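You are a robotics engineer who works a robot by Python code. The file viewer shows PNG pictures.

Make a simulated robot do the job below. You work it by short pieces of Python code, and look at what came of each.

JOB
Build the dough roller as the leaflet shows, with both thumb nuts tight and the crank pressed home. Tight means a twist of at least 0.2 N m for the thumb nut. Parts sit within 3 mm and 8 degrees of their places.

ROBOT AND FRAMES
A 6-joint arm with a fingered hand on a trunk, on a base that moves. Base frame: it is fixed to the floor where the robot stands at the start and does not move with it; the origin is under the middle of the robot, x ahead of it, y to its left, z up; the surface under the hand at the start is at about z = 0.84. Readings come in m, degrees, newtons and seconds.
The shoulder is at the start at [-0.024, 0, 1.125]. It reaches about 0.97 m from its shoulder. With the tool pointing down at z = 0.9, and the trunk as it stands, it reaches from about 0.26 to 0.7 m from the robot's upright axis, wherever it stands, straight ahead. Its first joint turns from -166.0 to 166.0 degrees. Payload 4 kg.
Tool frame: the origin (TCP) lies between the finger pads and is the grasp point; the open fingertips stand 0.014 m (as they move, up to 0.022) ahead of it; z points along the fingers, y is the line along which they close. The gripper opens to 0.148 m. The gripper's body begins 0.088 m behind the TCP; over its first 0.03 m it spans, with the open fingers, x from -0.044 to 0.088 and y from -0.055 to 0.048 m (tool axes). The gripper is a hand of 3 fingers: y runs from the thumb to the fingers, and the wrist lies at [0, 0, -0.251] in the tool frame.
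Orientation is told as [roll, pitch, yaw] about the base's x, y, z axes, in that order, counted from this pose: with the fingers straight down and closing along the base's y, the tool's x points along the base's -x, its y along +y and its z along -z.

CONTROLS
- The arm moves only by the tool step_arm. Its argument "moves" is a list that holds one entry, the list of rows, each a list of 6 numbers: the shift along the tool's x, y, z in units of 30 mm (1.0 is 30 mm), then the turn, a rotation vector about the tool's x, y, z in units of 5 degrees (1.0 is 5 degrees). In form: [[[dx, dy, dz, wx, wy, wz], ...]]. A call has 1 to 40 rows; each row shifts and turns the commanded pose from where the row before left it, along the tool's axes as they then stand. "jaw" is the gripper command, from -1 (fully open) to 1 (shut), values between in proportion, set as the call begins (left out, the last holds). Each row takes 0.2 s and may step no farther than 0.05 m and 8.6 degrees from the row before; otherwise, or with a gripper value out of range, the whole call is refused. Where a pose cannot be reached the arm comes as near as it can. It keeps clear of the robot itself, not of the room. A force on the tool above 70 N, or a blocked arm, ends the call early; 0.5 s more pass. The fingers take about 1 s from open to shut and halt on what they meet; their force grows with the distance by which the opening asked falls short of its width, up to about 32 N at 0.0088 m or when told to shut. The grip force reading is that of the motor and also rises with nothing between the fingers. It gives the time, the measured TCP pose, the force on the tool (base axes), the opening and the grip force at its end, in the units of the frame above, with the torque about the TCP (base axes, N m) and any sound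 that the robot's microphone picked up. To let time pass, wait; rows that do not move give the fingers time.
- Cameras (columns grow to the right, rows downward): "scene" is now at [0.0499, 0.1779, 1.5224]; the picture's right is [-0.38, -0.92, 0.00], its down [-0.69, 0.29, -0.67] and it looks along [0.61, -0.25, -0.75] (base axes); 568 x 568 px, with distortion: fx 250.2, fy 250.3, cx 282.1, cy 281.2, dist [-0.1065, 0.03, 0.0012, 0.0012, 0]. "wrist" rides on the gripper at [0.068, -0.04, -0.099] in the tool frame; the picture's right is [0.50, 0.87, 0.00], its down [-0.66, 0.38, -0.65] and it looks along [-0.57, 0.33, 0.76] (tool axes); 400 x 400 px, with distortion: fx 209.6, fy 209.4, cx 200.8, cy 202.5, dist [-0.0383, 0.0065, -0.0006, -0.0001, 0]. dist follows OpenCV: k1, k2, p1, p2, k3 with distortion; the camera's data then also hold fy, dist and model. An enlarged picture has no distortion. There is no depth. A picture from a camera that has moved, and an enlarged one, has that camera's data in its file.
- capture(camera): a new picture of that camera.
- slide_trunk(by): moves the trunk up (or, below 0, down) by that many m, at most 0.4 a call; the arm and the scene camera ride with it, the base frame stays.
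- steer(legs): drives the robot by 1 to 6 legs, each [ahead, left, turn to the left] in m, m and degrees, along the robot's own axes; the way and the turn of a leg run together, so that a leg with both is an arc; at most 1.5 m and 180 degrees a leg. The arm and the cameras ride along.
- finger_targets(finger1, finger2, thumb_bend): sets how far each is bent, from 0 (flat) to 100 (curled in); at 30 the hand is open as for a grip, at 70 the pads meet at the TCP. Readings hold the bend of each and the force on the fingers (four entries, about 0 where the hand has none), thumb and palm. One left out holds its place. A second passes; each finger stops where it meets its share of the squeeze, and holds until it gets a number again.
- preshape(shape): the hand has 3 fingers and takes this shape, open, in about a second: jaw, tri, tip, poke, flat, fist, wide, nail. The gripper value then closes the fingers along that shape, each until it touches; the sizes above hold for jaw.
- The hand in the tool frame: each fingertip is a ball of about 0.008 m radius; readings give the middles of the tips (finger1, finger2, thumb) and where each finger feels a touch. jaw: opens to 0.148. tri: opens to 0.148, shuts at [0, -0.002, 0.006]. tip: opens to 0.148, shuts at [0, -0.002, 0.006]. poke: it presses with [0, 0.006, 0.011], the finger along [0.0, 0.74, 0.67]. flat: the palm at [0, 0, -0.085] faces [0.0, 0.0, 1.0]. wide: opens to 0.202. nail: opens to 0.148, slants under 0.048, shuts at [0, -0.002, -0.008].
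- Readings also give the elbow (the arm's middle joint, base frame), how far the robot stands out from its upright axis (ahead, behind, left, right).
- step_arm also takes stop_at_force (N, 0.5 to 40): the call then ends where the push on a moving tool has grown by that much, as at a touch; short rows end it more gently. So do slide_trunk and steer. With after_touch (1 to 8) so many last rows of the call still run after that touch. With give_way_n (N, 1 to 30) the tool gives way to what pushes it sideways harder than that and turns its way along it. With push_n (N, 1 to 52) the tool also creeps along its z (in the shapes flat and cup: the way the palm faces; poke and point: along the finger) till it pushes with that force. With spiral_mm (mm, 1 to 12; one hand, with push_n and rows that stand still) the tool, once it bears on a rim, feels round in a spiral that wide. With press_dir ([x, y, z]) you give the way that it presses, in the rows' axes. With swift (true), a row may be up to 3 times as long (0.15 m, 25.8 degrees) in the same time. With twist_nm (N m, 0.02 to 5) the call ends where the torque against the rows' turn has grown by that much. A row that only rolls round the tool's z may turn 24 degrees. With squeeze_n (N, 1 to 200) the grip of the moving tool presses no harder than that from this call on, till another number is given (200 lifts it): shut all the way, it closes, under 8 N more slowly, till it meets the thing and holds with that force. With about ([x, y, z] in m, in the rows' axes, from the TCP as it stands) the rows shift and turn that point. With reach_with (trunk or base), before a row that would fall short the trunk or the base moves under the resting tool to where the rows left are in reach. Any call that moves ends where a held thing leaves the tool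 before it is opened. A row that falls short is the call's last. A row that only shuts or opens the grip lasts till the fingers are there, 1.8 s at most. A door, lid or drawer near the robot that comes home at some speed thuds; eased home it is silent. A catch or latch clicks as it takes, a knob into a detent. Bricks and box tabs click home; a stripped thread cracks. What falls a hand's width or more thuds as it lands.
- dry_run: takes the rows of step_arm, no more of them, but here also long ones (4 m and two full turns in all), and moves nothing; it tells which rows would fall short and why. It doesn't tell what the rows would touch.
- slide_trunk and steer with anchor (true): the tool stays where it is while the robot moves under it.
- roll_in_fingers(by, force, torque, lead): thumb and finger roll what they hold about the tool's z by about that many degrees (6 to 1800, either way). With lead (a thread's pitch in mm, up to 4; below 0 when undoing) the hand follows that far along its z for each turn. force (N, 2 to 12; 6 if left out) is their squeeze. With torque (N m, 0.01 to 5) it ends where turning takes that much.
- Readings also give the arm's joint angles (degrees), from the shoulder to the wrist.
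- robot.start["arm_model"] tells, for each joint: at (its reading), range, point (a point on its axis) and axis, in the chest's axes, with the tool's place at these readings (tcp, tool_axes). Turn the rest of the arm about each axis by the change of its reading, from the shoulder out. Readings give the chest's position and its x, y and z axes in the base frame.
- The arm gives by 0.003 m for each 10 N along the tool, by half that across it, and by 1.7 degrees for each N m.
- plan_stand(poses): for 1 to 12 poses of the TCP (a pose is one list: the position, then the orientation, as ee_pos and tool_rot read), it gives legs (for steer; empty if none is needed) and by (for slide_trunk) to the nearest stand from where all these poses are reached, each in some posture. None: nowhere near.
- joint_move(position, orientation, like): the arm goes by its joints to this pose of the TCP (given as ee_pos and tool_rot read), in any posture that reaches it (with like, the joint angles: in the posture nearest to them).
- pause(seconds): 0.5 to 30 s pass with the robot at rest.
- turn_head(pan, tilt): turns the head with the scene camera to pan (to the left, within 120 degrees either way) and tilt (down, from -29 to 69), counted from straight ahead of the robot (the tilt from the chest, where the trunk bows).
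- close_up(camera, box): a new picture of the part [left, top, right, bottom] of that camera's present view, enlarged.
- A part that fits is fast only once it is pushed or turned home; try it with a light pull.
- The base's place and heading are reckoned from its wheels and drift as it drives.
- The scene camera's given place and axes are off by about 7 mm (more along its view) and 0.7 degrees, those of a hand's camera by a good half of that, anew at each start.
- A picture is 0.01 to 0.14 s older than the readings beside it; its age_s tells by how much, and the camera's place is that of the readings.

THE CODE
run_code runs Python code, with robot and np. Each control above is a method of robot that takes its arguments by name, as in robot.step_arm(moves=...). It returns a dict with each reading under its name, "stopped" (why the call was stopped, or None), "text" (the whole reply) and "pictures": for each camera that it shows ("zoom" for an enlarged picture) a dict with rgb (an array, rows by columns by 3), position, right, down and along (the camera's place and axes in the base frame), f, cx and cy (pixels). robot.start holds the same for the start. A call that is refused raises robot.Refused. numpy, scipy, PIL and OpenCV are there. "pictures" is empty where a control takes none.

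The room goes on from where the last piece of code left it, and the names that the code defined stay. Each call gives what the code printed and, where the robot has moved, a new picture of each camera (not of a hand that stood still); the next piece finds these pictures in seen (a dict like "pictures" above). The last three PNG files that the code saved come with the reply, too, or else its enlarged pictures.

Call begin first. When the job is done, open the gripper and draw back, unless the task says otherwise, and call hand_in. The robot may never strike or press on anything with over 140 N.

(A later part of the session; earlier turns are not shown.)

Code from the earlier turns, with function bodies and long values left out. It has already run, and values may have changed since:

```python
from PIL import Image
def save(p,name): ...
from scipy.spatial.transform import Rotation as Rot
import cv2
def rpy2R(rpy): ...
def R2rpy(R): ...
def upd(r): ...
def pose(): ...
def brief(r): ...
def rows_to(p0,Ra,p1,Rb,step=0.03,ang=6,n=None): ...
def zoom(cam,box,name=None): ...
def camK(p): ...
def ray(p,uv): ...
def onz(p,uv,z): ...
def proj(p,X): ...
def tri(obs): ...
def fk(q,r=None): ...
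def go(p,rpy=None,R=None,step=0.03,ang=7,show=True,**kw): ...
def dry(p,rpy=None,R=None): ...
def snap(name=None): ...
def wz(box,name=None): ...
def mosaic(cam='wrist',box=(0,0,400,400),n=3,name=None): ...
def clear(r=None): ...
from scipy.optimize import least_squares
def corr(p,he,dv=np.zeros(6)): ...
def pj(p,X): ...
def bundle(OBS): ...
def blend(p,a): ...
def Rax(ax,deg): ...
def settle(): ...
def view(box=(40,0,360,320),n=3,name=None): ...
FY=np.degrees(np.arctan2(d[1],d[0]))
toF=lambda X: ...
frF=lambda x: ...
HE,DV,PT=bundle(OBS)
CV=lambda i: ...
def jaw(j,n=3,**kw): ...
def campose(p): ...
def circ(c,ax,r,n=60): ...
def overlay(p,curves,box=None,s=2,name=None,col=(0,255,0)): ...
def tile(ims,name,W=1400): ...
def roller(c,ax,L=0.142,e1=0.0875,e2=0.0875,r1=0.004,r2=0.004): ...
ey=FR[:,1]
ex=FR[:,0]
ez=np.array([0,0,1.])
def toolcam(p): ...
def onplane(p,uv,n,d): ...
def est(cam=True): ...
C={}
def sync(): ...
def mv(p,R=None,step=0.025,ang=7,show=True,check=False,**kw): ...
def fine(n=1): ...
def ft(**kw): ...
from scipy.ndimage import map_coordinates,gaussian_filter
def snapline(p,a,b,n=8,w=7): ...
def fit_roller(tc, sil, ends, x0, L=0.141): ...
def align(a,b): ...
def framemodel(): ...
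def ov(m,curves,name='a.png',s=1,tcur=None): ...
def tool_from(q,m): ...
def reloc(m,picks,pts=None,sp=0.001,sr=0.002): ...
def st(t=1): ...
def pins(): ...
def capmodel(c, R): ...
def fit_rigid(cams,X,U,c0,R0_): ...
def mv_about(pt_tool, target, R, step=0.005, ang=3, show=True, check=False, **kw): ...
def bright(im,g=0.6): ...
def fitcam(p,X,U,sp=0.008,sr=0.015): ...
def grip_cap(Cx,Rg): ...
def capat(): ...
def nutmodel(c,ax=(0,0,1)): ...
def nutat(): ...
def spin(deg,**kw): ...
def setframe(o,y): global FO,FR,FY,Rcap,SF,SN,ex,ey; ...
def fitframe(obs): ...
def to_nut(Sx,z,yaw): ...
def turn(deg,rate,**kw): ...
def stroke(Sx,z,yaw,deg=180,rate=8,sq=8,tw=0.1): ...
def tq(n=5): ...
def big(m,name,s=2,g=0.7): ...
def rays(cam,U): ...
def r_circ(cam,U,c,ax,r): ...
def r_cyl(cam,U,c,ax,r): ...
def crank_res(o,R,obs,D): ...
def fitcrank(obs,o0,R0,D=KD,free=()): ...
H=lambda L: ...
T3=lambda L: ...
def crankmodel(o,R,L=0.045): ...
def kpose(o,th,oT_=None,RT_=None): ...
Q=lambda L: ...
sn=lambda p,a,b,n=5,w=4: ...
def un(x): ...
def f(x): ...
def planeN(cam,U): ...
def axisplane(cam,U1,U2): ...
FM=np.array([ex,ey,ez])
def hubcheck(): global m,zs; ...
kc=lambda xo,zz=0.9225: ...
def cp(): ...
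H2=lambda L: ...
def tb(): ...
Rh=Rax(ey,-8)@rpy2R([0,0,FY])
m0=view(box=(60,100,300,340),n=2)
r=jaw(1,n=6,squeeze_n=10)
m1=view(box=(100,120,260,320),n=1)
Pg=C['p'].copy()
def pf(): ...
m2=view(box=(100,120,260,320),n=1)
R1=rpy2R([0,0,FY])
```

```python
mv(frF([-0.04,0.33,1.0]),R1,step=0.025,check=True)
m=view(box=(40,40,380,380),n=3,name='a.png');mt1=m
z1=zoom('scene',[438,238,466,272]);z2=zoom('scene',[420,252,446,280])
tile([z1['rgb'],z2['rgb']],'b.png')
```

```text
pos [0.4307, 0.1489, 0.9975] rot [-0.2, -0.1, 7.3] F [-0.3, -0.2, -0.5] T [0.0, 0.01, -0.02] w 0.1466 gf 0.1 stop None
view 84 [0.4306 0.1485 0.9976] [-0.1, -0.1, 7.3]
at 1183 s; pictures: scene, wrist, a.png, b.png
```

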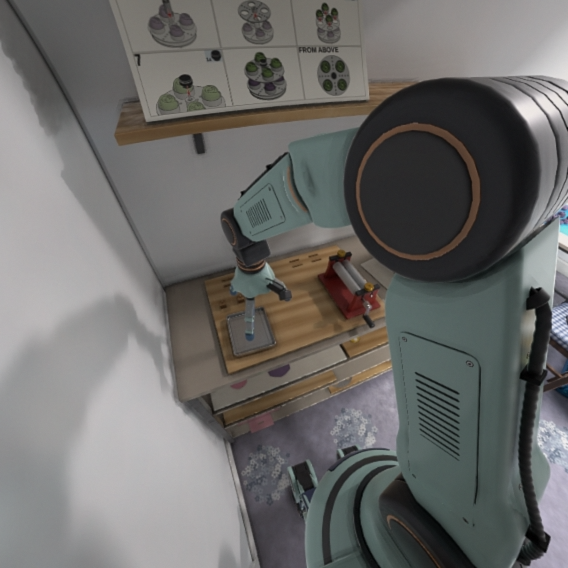

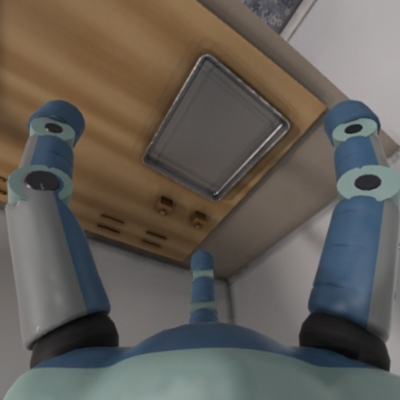

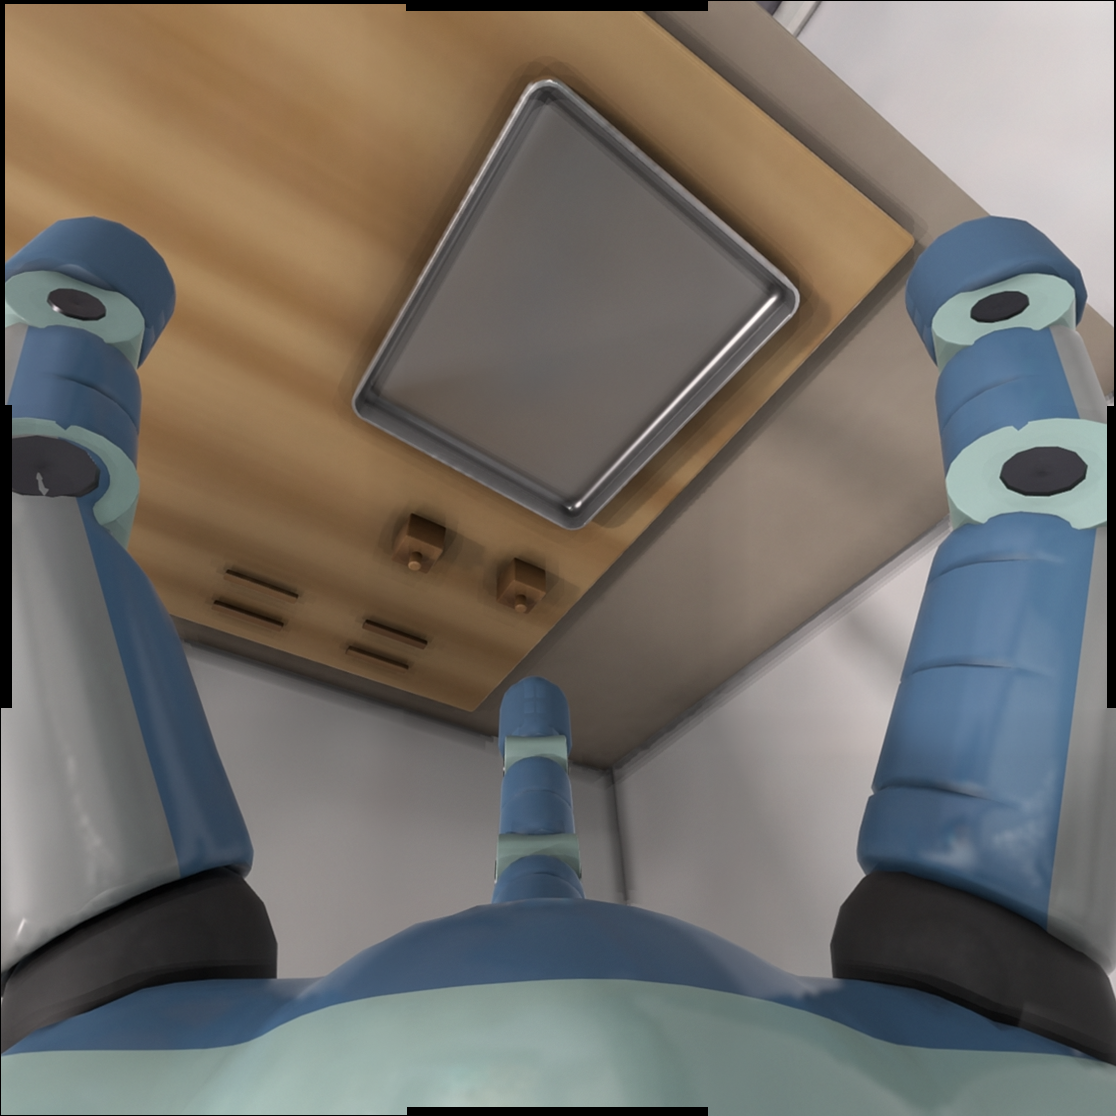

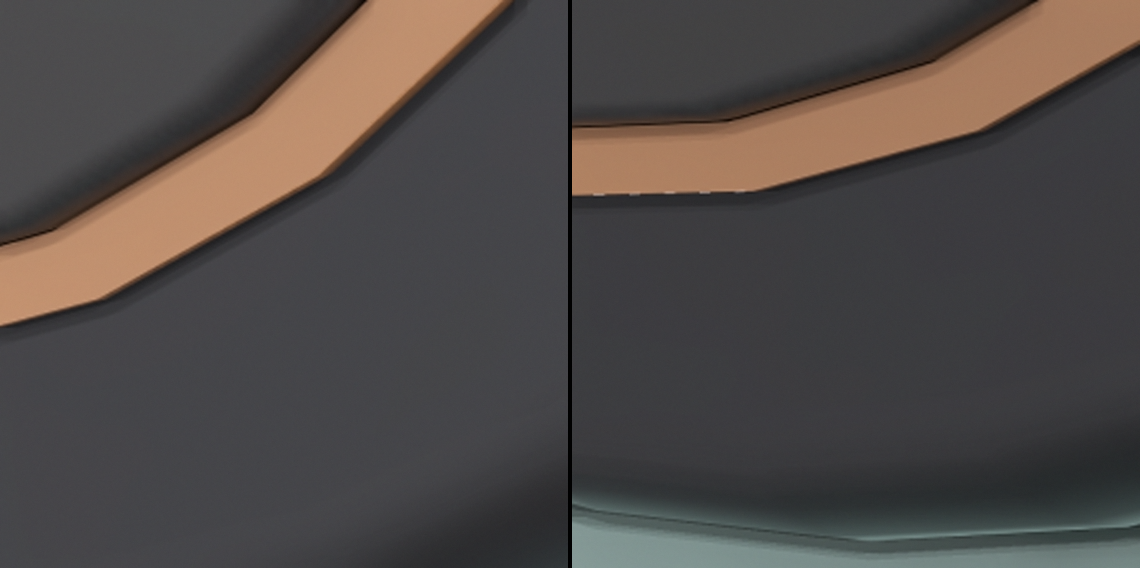

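```python
R2=rpy2R([0,0,FY-150])
mv(frF([-0.02,0.335,0.97]),R2,step=0.025,ang=7,check=True)
m=view(box=(40,0,380,340),n=3,name='a.png');mt2=m
```

```text
pos [0.4493, 0.156, 0.9684] rot [0.0, -0.1, -142.8] F [-0.2, 0.1, 0.0] T [-0.02, 0.04, 0.0] w 0.1466 gf 0.0 stop None
view 85 [0.4495 0.156  0.9684] [-0.1, -0.1, -142.6]
at 1189 s; pictures: scene, wrist, a.png
```

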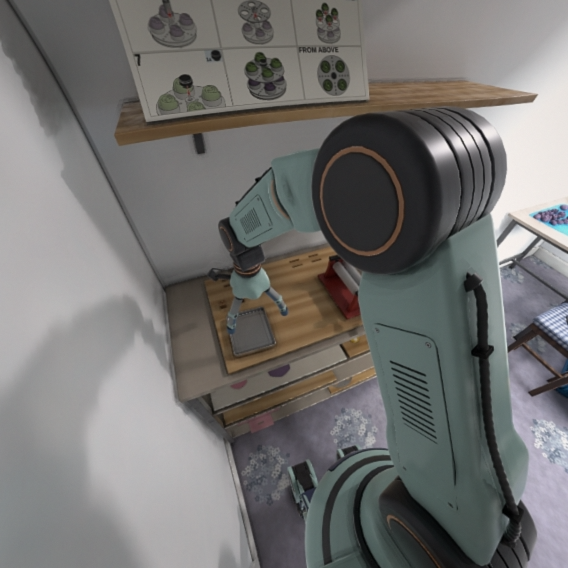

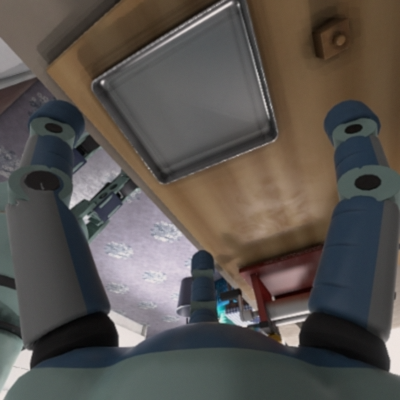

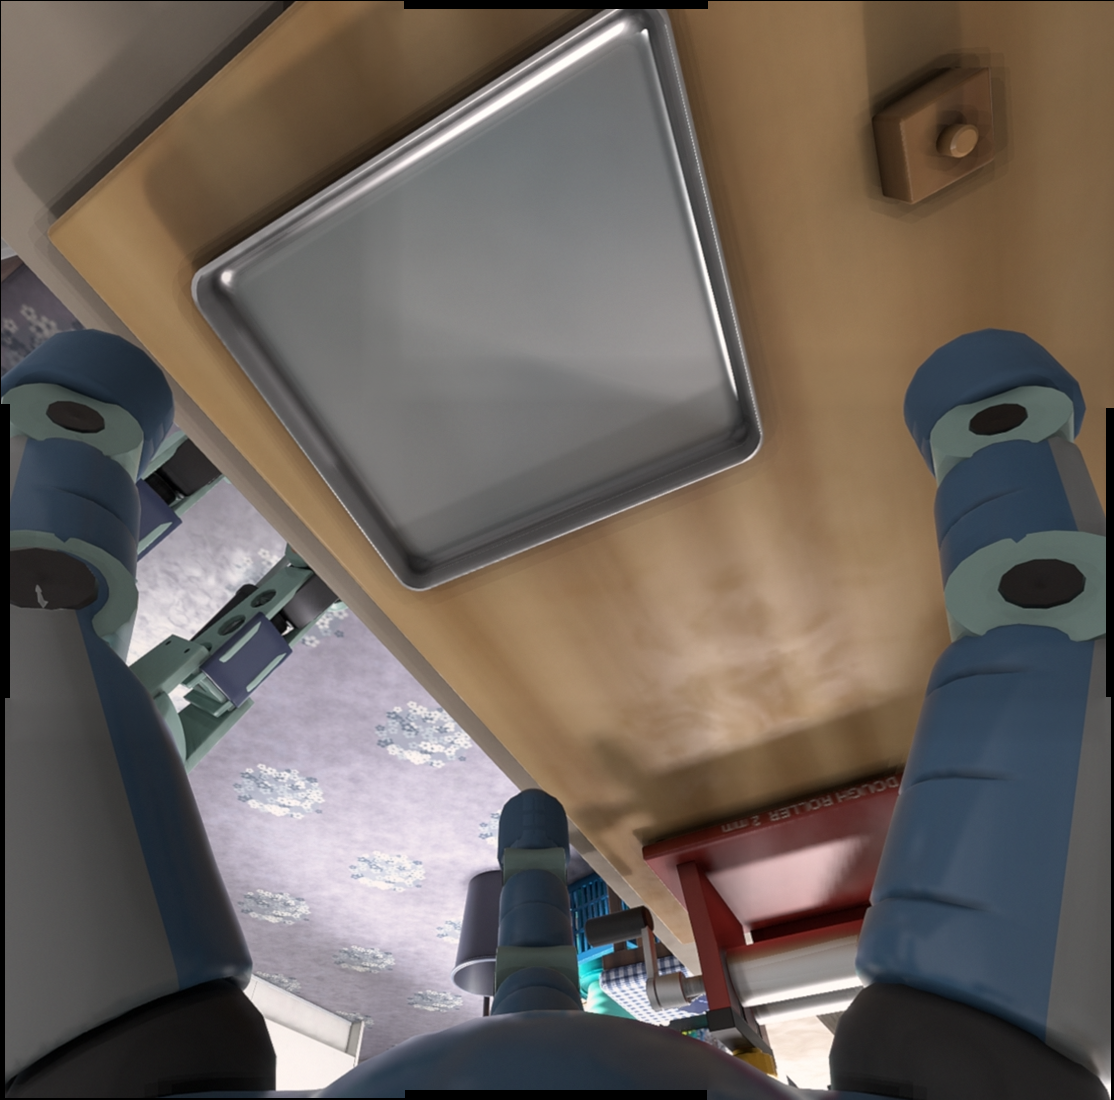

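```python
c1,c2=corr(mt1,HE),corr(mt2,HE)
E={'ym':[(c1,sn(mt1,(520,97),(360,389),n=8,w=3)),(c2,sn(mt2,(440,586),(740,464),n=8,w=3))],
   'yp':[(c1,sn(mt1,(788,321),(595,517),n=8,w=3)),(c2,sn(mt2,(215,260),(600,18),n=8,w=3))],
   'xm':[(c1,sn(mt1,(572,89),(785,277),n=8,w=3)),(c2,sn(mt2,(205,315),(395,574),n=8,w=3))],
   'xp':[(c1,sn(mt1,(370,422),(555,523),n=8,w=3)),(c2,sn(mt2,(673,40),(759,420),n=8,w=3))]}
def edge_res(c,R,hx,hy,E):
    out=[]
    for k,l in E.items():
        i=0 if k[0]=='x' else 1;sg=1 if k[1]=='p' else -1;h=(hx,hy)[i]
        for cam,U in l:
            d=rays(cam,U);t=((c-cam['position'])@R[:,2])/(d@R[:,2]);X=cam['position']+t[:,None]*d
            out.append((sg*((X-c)@R[:,i])-h)*1000)
    return out
f=lambda x:np.concatenate(edge_res(x[:3],Rax(ez,np.degrees(x[3])),x[4],x[5],E))
s_=least_squares(f,np.r_[0.46,0.17,0.868,0.12,0.07,0.06],x_scale=0.001,loss='soft_l1',f_scale=0.3)
x=s_.x;print(x[:3].round(4),toF(x[:3]).round(4),np.degrees(x[3]),2*x[4:]*1000)
for r in edge_res(x[:3],Rax(ez,np.degrees(x[3])),x[4],x[5],E):print(r.round(1))
TO,TY,THX,THY=x[:3].copy(),np.degrees(x[3]),x[4],x[5]
def rrect(c,R,hx,hy,r=0.007):
    P=[]
    for k,(sx,sy) in enumerate([(1,1),(-1,1),(-1,-1),(1,-1)]):
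        for t in np.linspace(0,np.pi/2,7)+k*np.pi/2: P.append([sx*(hx-r)+r*np.cos(t),sy*(hy-r)+r*np.sin(t),0])
    P.append(P[0]);return c+np.array(P)@R.T
def traymodel(c,R,h=None):
    h=TO[2]-0.8545 if h is None else h
    return [rrect(c,R,THX,THY),rrect(c-R[:,2]*h,R,THX,THY)]
TR=Rax(ez,TY)
tile([overlay(c1,traymodel(TO,TR),s=1.3),overlay(c2,traymodel(TO,TR),s=1.1)],'a.png')
```

```text
[0.4464 0.1739 0.8706] [-0.0217  0.3546  0.8706] 2.853052005173666 [139.6658 120.0221]
[ 0.6  0.2  0.6  0.3  0.5  0.6  0.6 -1.1]
[-0.4 -0.3 -0.2 -0.3 -0.1 -0.1 -0.1 -1.2]
[ 0.  -0.2  0.1 -0.1 -0.1 -0.3 -0.4 -0.3]
[ 1.1  1.1  1.   0.9  0.7 -0.1 -0.2 -0.2]
[-0.  -0.  -0.1 -0.1 -0.1 -0.2 -0.2 -0.4]
[ 0.2  0.3  0.3  0.4  0.5  0.6 -0.4 -0.6]
[0.3 0.3 0.4 0.4 0.5 0.6 0.6 0.7]
[-0.1 -0.2 -0.9 -1.  -1.  -0.9 -1.8 -2. ]
at 1189 s; pictures: a.png
```

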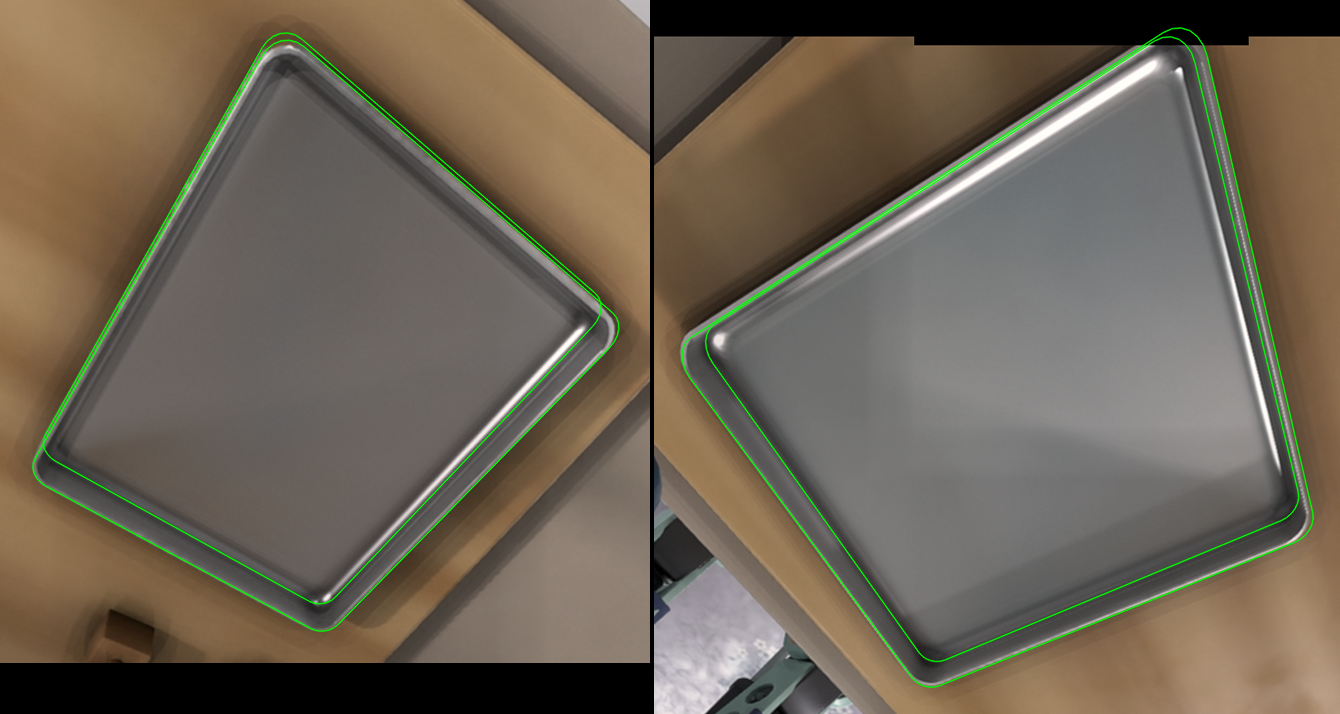

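```python
THX,THY=0.070,0.060
tx,ty=TR[:,0],TR[:,1]
Rt_=Rax(tx,-6)@rpy2R([0,0,TY-180]);print(Rt_.round(3))
WP=np.array([0,-0.008,0.006])   # tool point that goes on the wall
wall=TO+ty*0.059
ft(finger1=69,finger2=69,thumb_bend=61);ft(finger1=69,finger2=69,thumb_bend=61)
w=wall.copy();w[2]=0.93
mv(w-Rt_@WP,Rt_,step=0.015,ang=5,check=True)
w[2]=0.890
mv(w-Rt_@WP,Rt_,step=0.008,check=True,stop_at_force=3);fine(1)
st(0.5)
m=view(box=(60,40,380,360),n=2)
ov(m,traymodel(TO,TR),name='a.png',s=1.3)
zoom('scene',[200,285,290,375],'b.png')
```

```text
[[ 0.999  0.05   0.005]
 [ 0.05  -0.993 -0.104]
 [ 0.     0.105 -0.995]]
bend [42.0, 44.0, 35.0] tips [[0.0497, 0.03, 0.0119], [-0.0475, 0.028, 0.011], [0.0002, -0.0494, 0.0136]] ff [0.1, 0.1, 0.1, 0.0, 0.1, 0.1] F [0.1, -0.7, 0.3] gf 0.1 touch None
bend [57.0, 59.0, 61.0] tips [[0.0248, 0.0147, 0.0105], [-0.023, 0.0139, 0.0091], [0.0, -0.0273, 0.0071]] ff [0.1, 0.0, 0.0, 0.0, 0.1, 0.0] F [0.0, -0.7, -0.6] gf 0.0 touch None
pos [0.4424, 0.2263, 0.934] rot [6.2, -0.1, -177.3] F [0.3, -0.4, -0.2] T [-0.02, -0.01, 0.0] w 0.0158 gf 0.0 stop None
pos [0.4436, 0.2257, 0.895] rot [6.2, -0.1, -177.2] F [-0.3, 0.2, 0.2] T [0.0, 0.0, 0.0] w 0.0158 gf 0.0 stop None
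err [-1.4 -0.5 -1.3] [-0.17  0.06 -0.04]
F [-0.29, 0.19, -0.01] T [0.05, -0.01, -0.03] ff [0.0, 0.0, 0.1, 0.0, 0.0, 0.0] touch None tips [[0.0097, 0.005, 0.0061], [-0.0088, 0.0046, 0.0054], [-0.0006, -0.0239, 0.0065]] [69.0, 68.0, 61.0]
view 86 [0.4449 0.2261 0.8946] [5.7, 0.1, -177.1]
at 1197 s; pictures: scene, wrist, a.png, b.png
```

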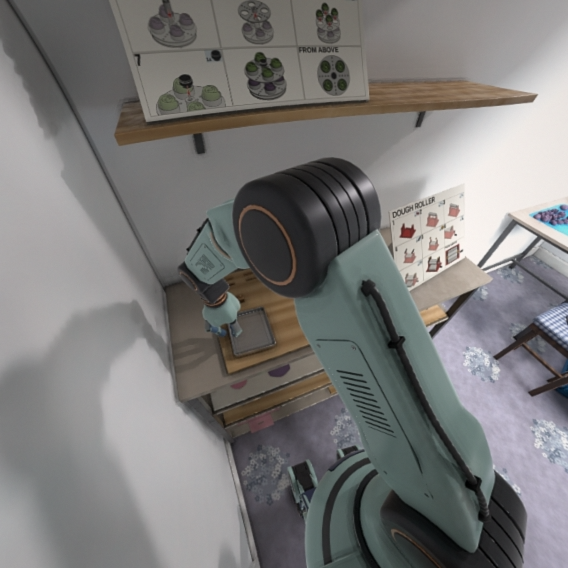

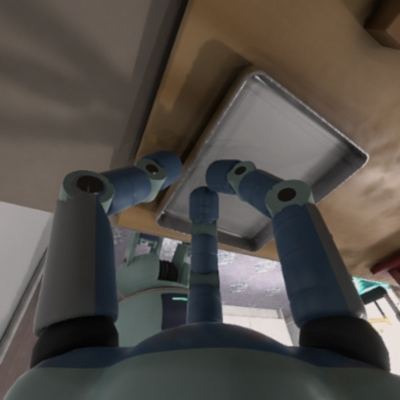

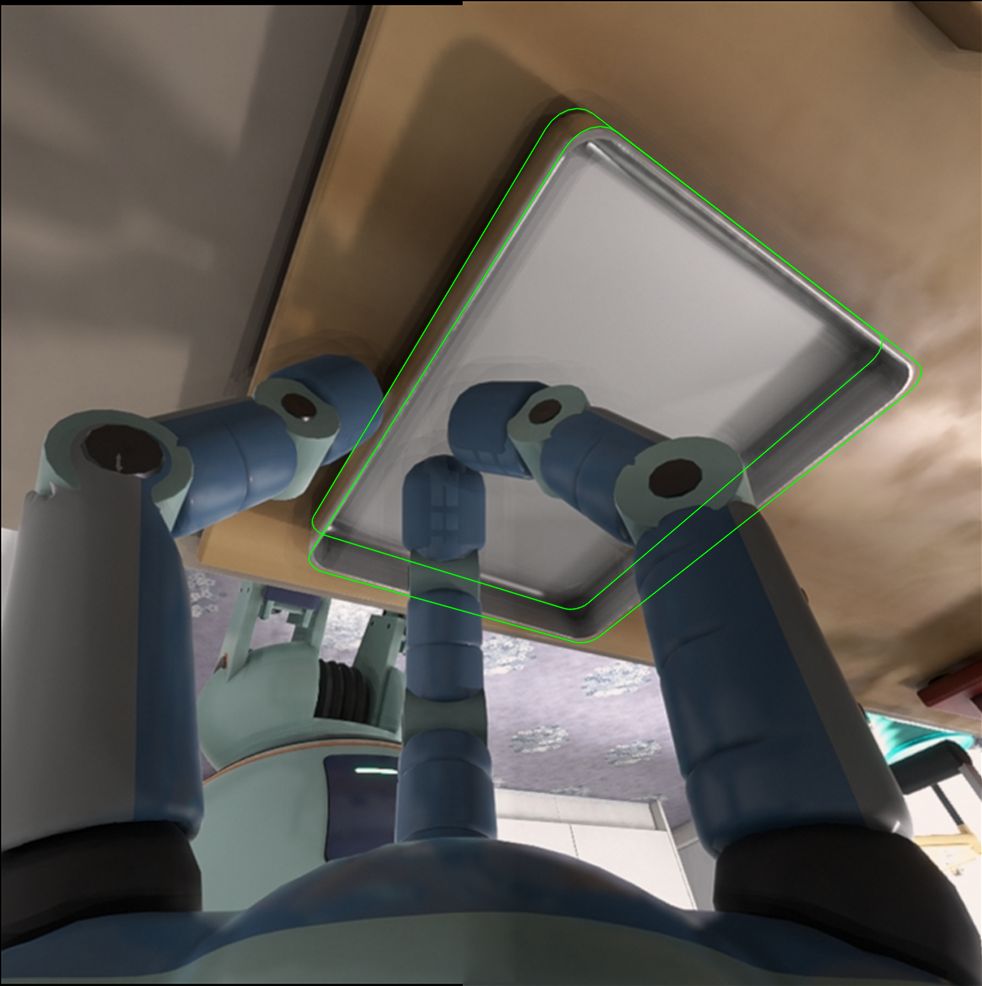

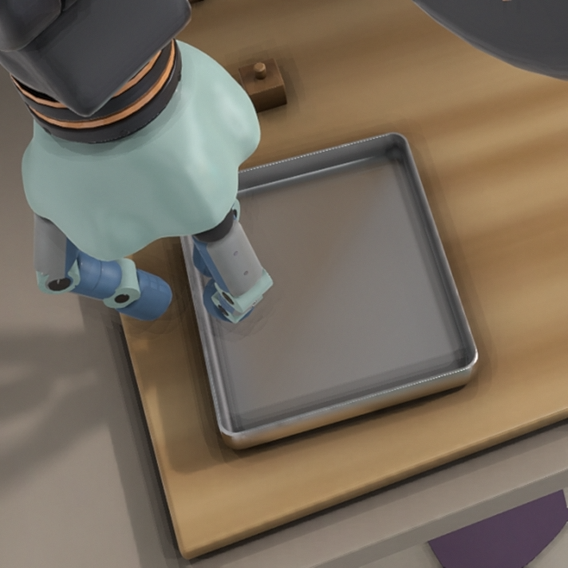

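```python
w[2]=0.872
mv(w-Rt_@WP,Rt_,step=0.003,stop_at_force=3);st(0.5)
w[2]=0.8635
r=mv(w-Rt_@WP,Rt_,step=0.001,stop_at_force=2.5);st(0.5);print(est()[0])
m=view(box=(100,100,300,300),n=2)
ov(m,traymodel(TO,TR),name='a.png',s=1.3)
zoom('scene',[205,305,255,355],'b.png')
```

```text
pos [0.4433, 0.2268, 0.8788] rot [5.7, 0.1, -177.1] F [-0.7, -1.0, 0.3] T [0.01, 0.02, 0.01] w 0.0158 gf 0.1 stop None
F [0.03, 0.15, -0.14] T [-0.01, -0.02, -0.01] ff [0.0, 0.0, 0.0, 0.0, 0.0, 0.0] touch None tips [[0.0097, 0.005, 0.0061], [-0.0088, 0.0046, 0.0054], [-0.0006, -0.0239, 0.0065]] [69.0, 68.0, 61.0]
pos [0.443, 0.2268, 0.8719] rot [5.7, 0.1, -177.1] F [0.0, 0.3, 0.2] T [-0.03, 0.02, 0.02] w 0.0154 gf 0.1 stop stopped in row 8: the force on the tool changed by as much as was asked; the commanded pose now lies on the row's line, as far along as the tool got
F [-0.11, 0.08, 0.09] T [0.02, 0.01, 0.0] ff [0.0, 0.1, 0.1, 0.1, 0.0, 0.0] touch None tips [[0.0097, 0.005, 0.0061], [-0.0084, 0.0045, 0.0059], [-0.0006, -0.0239, 0.0065]] [69.0, 69.0, 61.0]
[0.4444 0.2263 0.8729]
view 87 [0.443  0.2268 0.872 ] [5.7, 0.1, -177.1]
at 1202 s; pictures: scene, wrist, a.png, b.png
```

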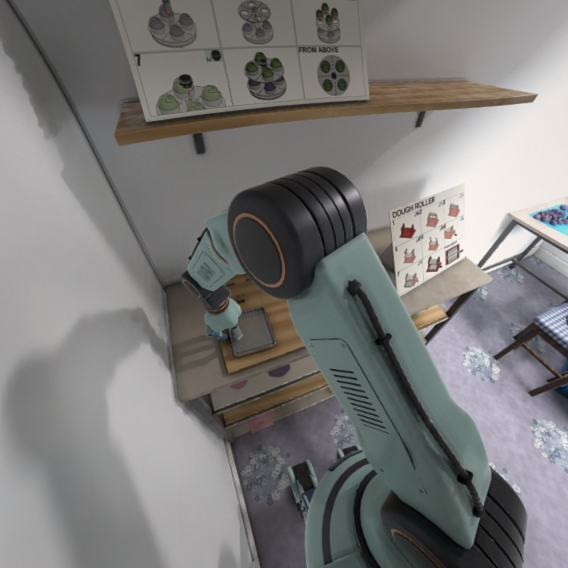

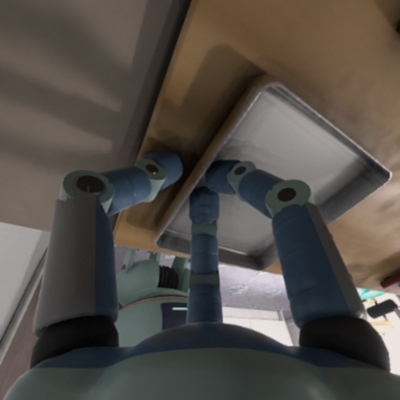

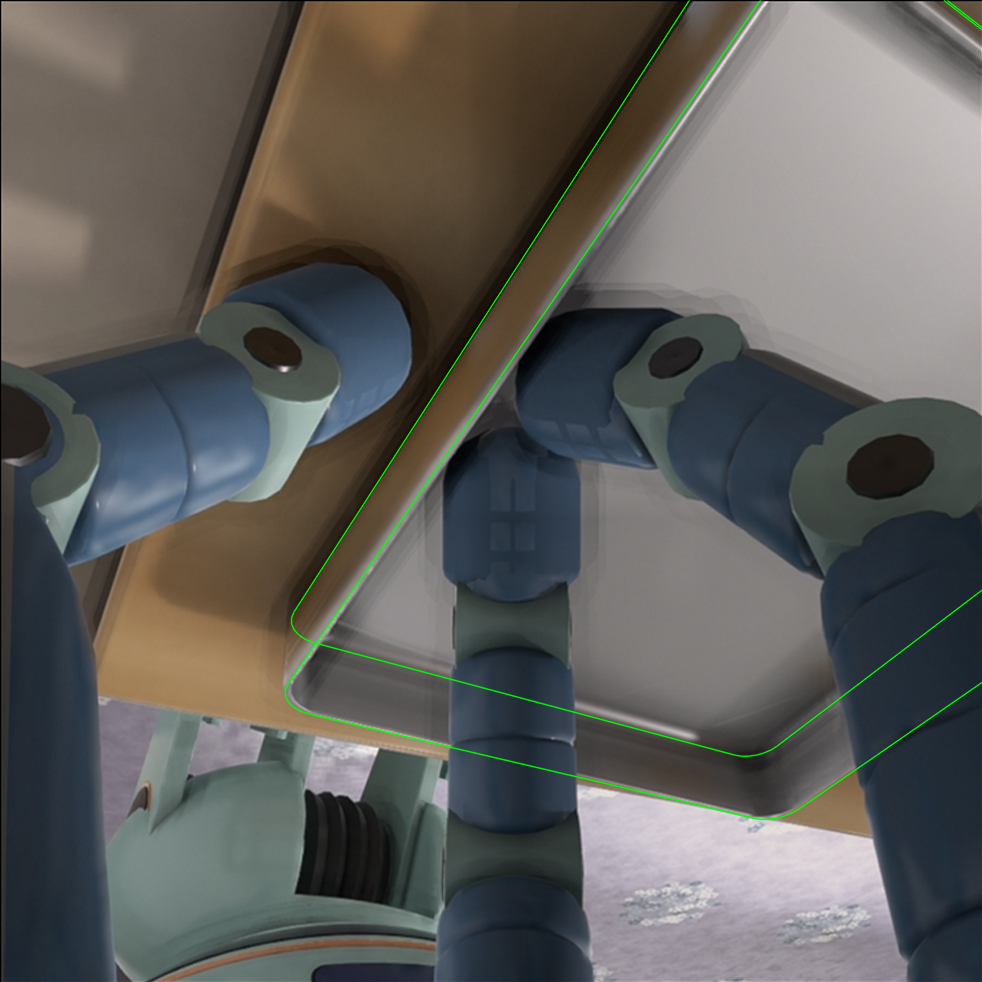

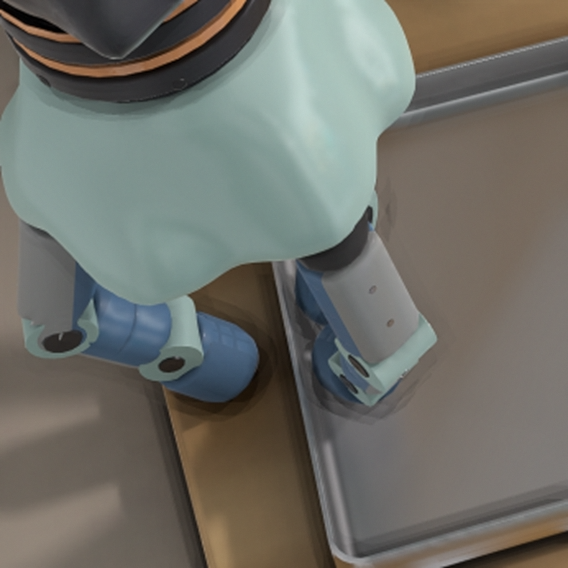

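```python
r=jaw(1,n=6,squeeze_n=25);brief(r)
st(0.6)
def trayview(name='a.png',c=None,R=None):
    global m
    m=view(box=(130,50,400,320),n=2)
    ov(m,traymodel(TO if c is None else c,TR if R is None else R),name=name,s=1.3)
trayview('b.png');mg=m
mv(C['p']+ez*0.006,C['R'],step=0.002)
st(1.0)
trayview('a.png',TO+ez*0.006)
zoom('scene',[205,295,290,380],'c.png')
```

```text
pos [0.443, 0.2269, 0.872] rot [5.7, 0.1, -177.1] F [-0.1, 1.0, 0.5] T [-0.01, 0.01, 0.01] w 0.004 gf 25.4 stop None
F [0.1, 0.23, 0.25] T [-0.05, 0.0, 0.04] ff [0.0, 0.0, 0.0, 0.0, 21.0, 0.1] touch [None, None, [0.0, -0.008, 0.005]] tips [[0.0053, 0.0, 0.0059], [-0.0044, 0.001, 0.0056], [0.0, -0.0126, 0.0043]] [71.0, 71.0, 66.0]
view 88 [0.443  0.2269 0.872 ] [5.7, 0.1, -177.1]
pos [0.4436, 0.2269, 0.8796] rot [5.7, 0.1, -177.1] F [0.2, 1.1, -0.7] T [0.05, 0.03, 0.04] w 0.0042 gf 25.0 stop None
F [0.05, 0.07, -0.53] T [0.03, 0.0, -0.02] ff [0.1, 0.0, 0.1, 0.1, 20.7, 0.1] touch [None, None, [-0.0001, -0.0074, 0.0052]] tips [[0.0053, 0.0, 0.0059], [-0.0044, 0.001, 0.0056], [0.0, -0.0126, 0.0043]] [71.0, 71.0, 66.0]
view 89 [0.4436 0.2269 0.8797] [5.7, 0.1, -177.1]
at 1208 s; pictures: scene, wrist, b.png, a.png, c.png
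```

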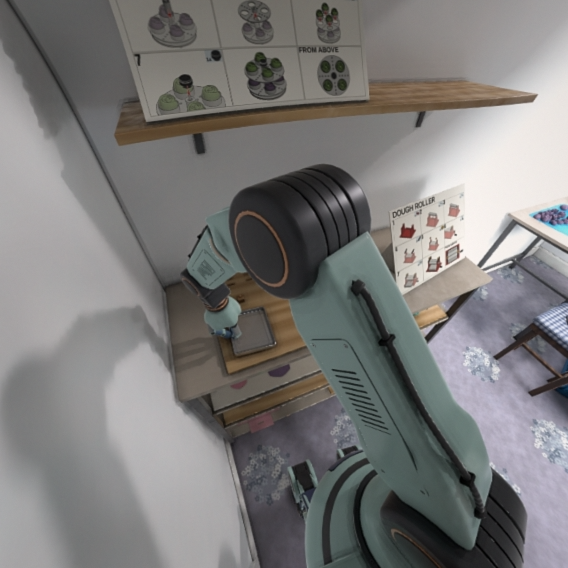

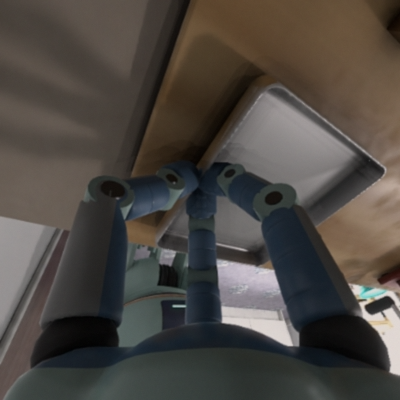

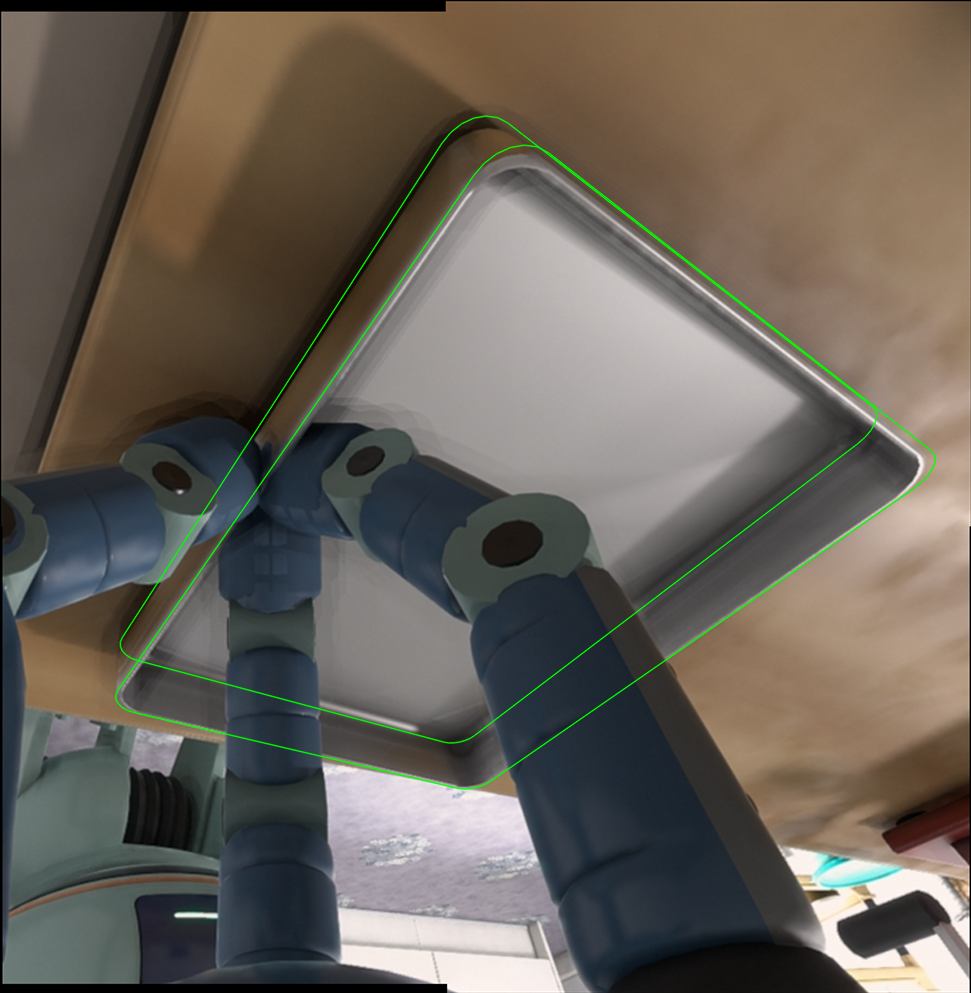

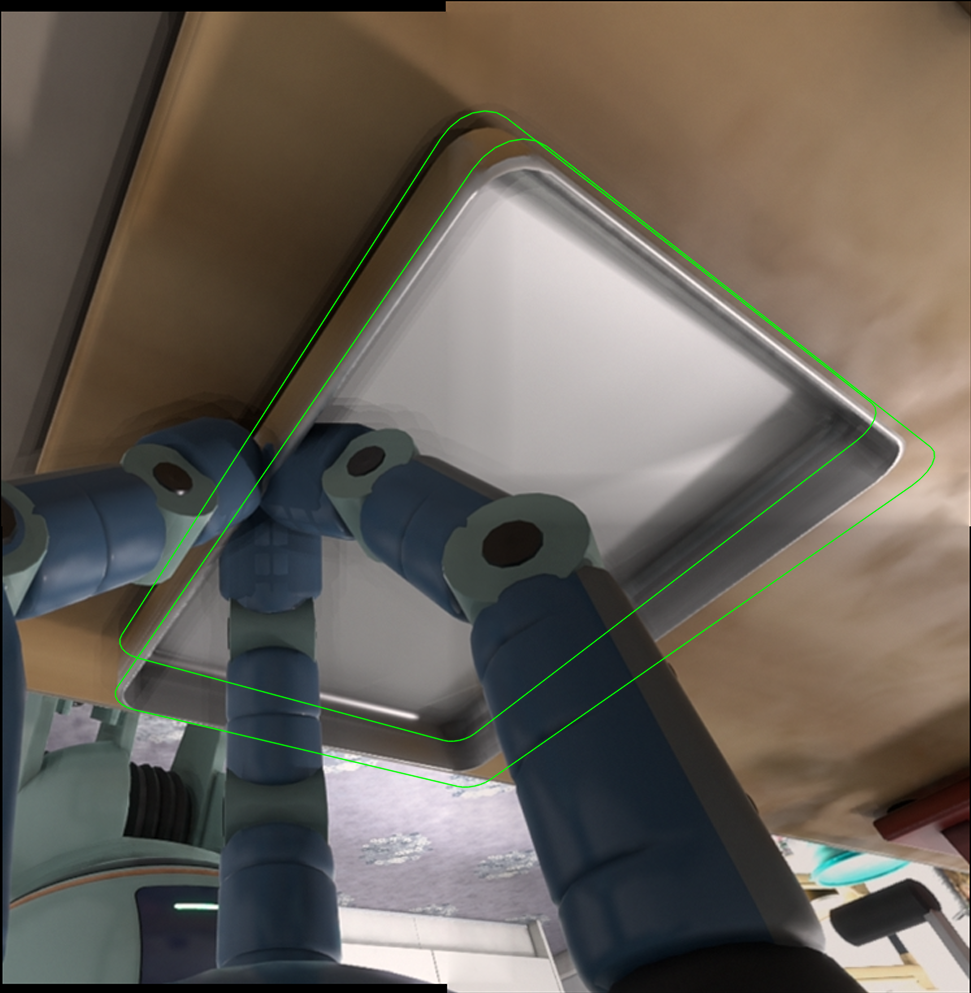

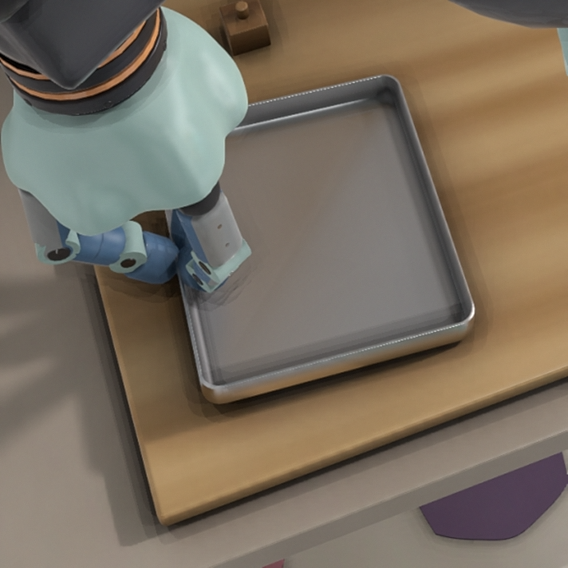

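```python
PP=np.array([0,-0.006,0.005])
piv=C['p']+C['R']@PP
for dth in (5,5):
    mv_about(PP,piv,Rax(tx,-dth)@C['R'],ang=1.5);st(1.2)
trayview('a.png',TO+ez*0.006)
zoom('scene',[205,295,290,380],'c.png')
```

```text
pos [0.4435, 0.2273, 0.8808] rot [10.9, 0.1, -177.3] F [0.2, 0.6, -0.6] T [0.07, 0.02, 0.0] w 0.0044 gf 24.5 stop None
F [-0.1, 0.06, -1.01] T [0.05, -0.02, -0.04] ff [0.1, 0.1, 0.0, 0.1, 22.0, 0.0] touch [None, None, [0.0001, -0.006, 0.0052]] tips [[0.0053, 0.0, 0.0059], [-0.0044, 0.001, 0.0056], [0.0, -0.0126, 0.0043]] [71.0, 71.0, 66.0]
pos [0.4427, 0.2289, 0.8786] rot [15.8, 0.1, -177.2] F [-0.5, 1.0, -0.7] T [0.06, -0.07, 0.02] w 0.0047 gf 24.8 stop None
F [0.01, 0.01, -0.7] T [0.06, 0.0, 0.02] ff [0.0, 0.0, 0.1, 0.1, 23.2, 0.1] touch [None, None, [0.0006, -0.0073, 0.0052]] tips [[0.0053, 0.0, 0.0059], [-0.0044, 0.001, 0.0056], [0.0003, -0.0112, 0.0041]] [71.0, 71.0, 66.0]
view 90 [0.4429 0.2289 0.8786] [15.9, 0.1, -177.2]
at 1214 s; pictures: scene, wrist, a.png, c.png
```

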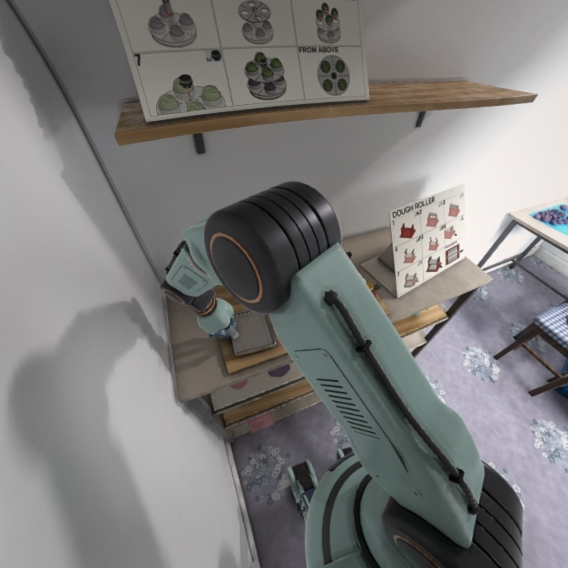

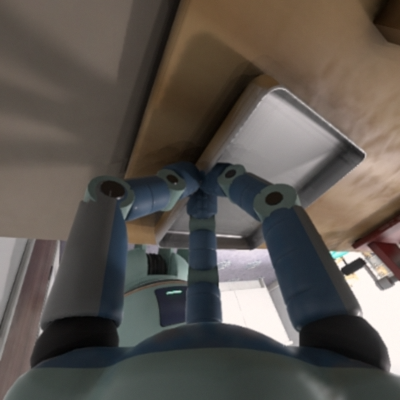

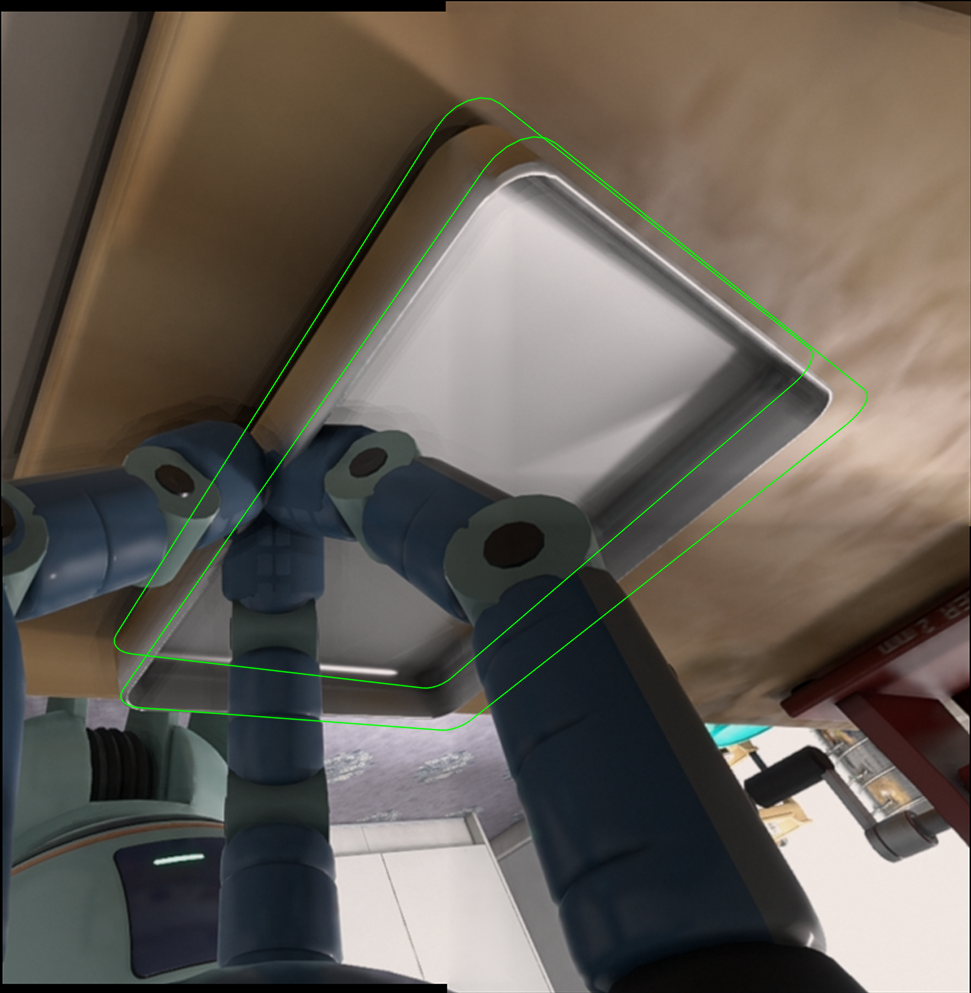

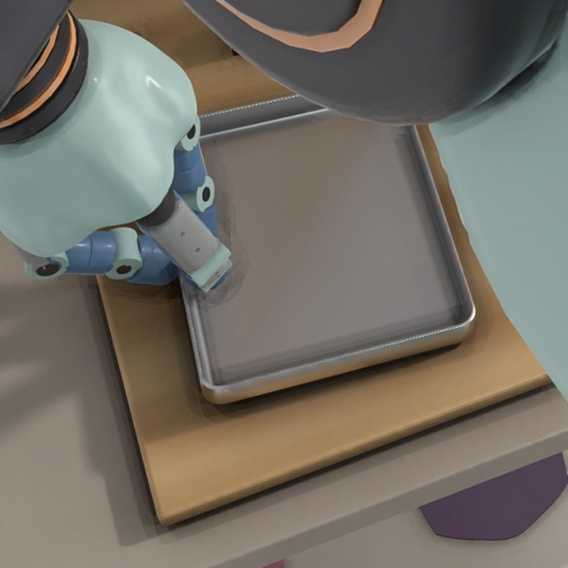

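```python
def ftavg(n=4):
    F=[];T=[]
    for i in range(n):
        r=upd(robot.pause(seconds=0.5));F.append(r['mean force']);T.append(r['ft_torque'])
    print('F',np.mean(F,0).round(2),'T',np.mean(T,0).round(3),r['finger forces'],r.get('touch'))
def trayfit(m,c0,R0,iters=(10,5,3),name=None,skip=lambda u:False,cam=None,show=True):
    cam=cam or corr(m,HE);c,R=c0.copy(),R0.copy();Hh,Ww=m['rgb'].shape[:2]
    im=gaussian_filter(m['rgb'].astype(float),(1.2,1.2,0))
    blue=gaussian_filter(((im[...,2]-im[...,0])>12).astype(float)+((im[...,1]-im[...,0])>6).astype(float),5)>0.12
    for w in iters:
        E={}
        for k in('xm','xp','ym','yp'):
            i=0 if k[0]=='x' else 1;sg=1 if k[1]=='p' else -1;h=(THX,THY);U=[]
            for t in np.linspace(-1,1,25)*(h[1-i]-0.012):
                X=c+R[:,i]*sg*h[i]+R[:,1-i]*t;u=pj(cam,X)[0];u2=pj(cam,X+R[:,1-i]*0.002)[0]
                if not(15<u[0]<Ww-15 and 15<u[1]<Hh-15) or blue[int(u[1]),int(u[0])] or skip(u):continue
                tt=(u2-u)/np.linalg.norm(u2-u);nn=np.array([-tt[1],tt[0]]);s=np.arange(-w,w+.01,.25);prof=0
                for dt in(-3,0,3):
                    P=u+dt*tt+s[:,None]*nn;prof=prof+np.stack([map_coordinates(im[...,j],[P[:,1],P[:,0]],order=1) for j in range(3)],1)
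                chrom=(prof[:,0]-prof[:,2])/(prof.sum(1)+1);g=np.abs(np.gradient(chrom));U.append(u+s[np.argmax(g)]*nn)
            if U:E[k]=[(cam,np.array(U))]
        def un(x):return c+x[:3],Rot.from_rotvec(x[3:]*15).as_matrix()@R
        s_=least_squares(lambda x:np.concatenate(edge_res(*un(x),THX,THY,E)+[x*50]),np.zeros(6),x_scale=0.001,loss='soft_l1',f_scale=0.3)
        c,R=un(s_.x)
    if show: print('tray F',toF(c).round(4),'rpy rel F',np.degrees(Rot.from_matrix(FM@R).as_euler('xyz')).round(1),{k:(len(v[0][1])) for k,v in E.items()},'med res',np.median(np.abs(s_.fun)).round(2))
    if name:
        o=overlay(cam,traymodel(c,R),box=[0,0,Ww,Hh],s=1.3)
        for v in E.values():
            for u in v[0][1]:cv2.circle(o,tuple(int(z) for z in u*1.3+.5),2,(255,0,0),-1)
        Image.fromarray(o).save(name)
    return c,R
ftavg()
Rg=Rax(tx,3.3)@TR;cg=TO+ez*0.0035
cT,RTr=trayfit(m,cg,Rg,name='b.png')
r=jaw(1,n=4,squeeze_n=40);brief(r)
mv_about(PP,piv,Rax(tx,-5)@C['R'],ang=1.5);ftavg()
m=view(box=(130,50,400,320),n=2)
cT,RTr=trayfit(m,cT,RTr,name='a.png')
```

```text
F [-0.16  0.12 -1.03] T [ 0.055  0.022 -0.017] [0.0, 0.0, 0.1, 0.1, 23.2, 0.0] [None, None, [0.0, -0.0076, 0.0053]]
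tray F [-0.0244  0.3531  0.8708] rpy rel F [ 0.1  0.  -4.9] {'xm': 15, 'xp': 25, 'ym': 14, 'yp': 18} med res 0.13
pos [0.4429, 0.2289, 0.8786] rot [15.9, 0.1, -177.2] F [0.2, -0.4, -0.9] T [0.05, 0.0, 0.01] w 0.0047 gf 31.8 stop None
pos [0.4443, 0.2277, 0.8801] rot [21.0, 0.2, -177.5] F [-0.7, 0.5, -1.3] T [0.04, -0.01, -0.01] w 0.0048 gf 31.6 stop None
F [ 0.08  0.15 -1.12] T [ 0.062 -0.012  0.   ] [0.1, 0.1, 0.0, 0.0, 29.0, 0.0] [None, None, [-0.0004, -0.0075, 0.0043]]
view 91 [0.4443 0.2276 0.88  ] [21.0, 0.3, -177.3]
tray F [-0.0224  0.3605  0.875 ] rpy rel F [  4.5   2.6 -10.4] {'xm': 5, 'xp': 25, 'ym': 16, 'yp': 17} med res 0.31
at 1220 s; pictures: scene, wrist, b.png, a.png
```

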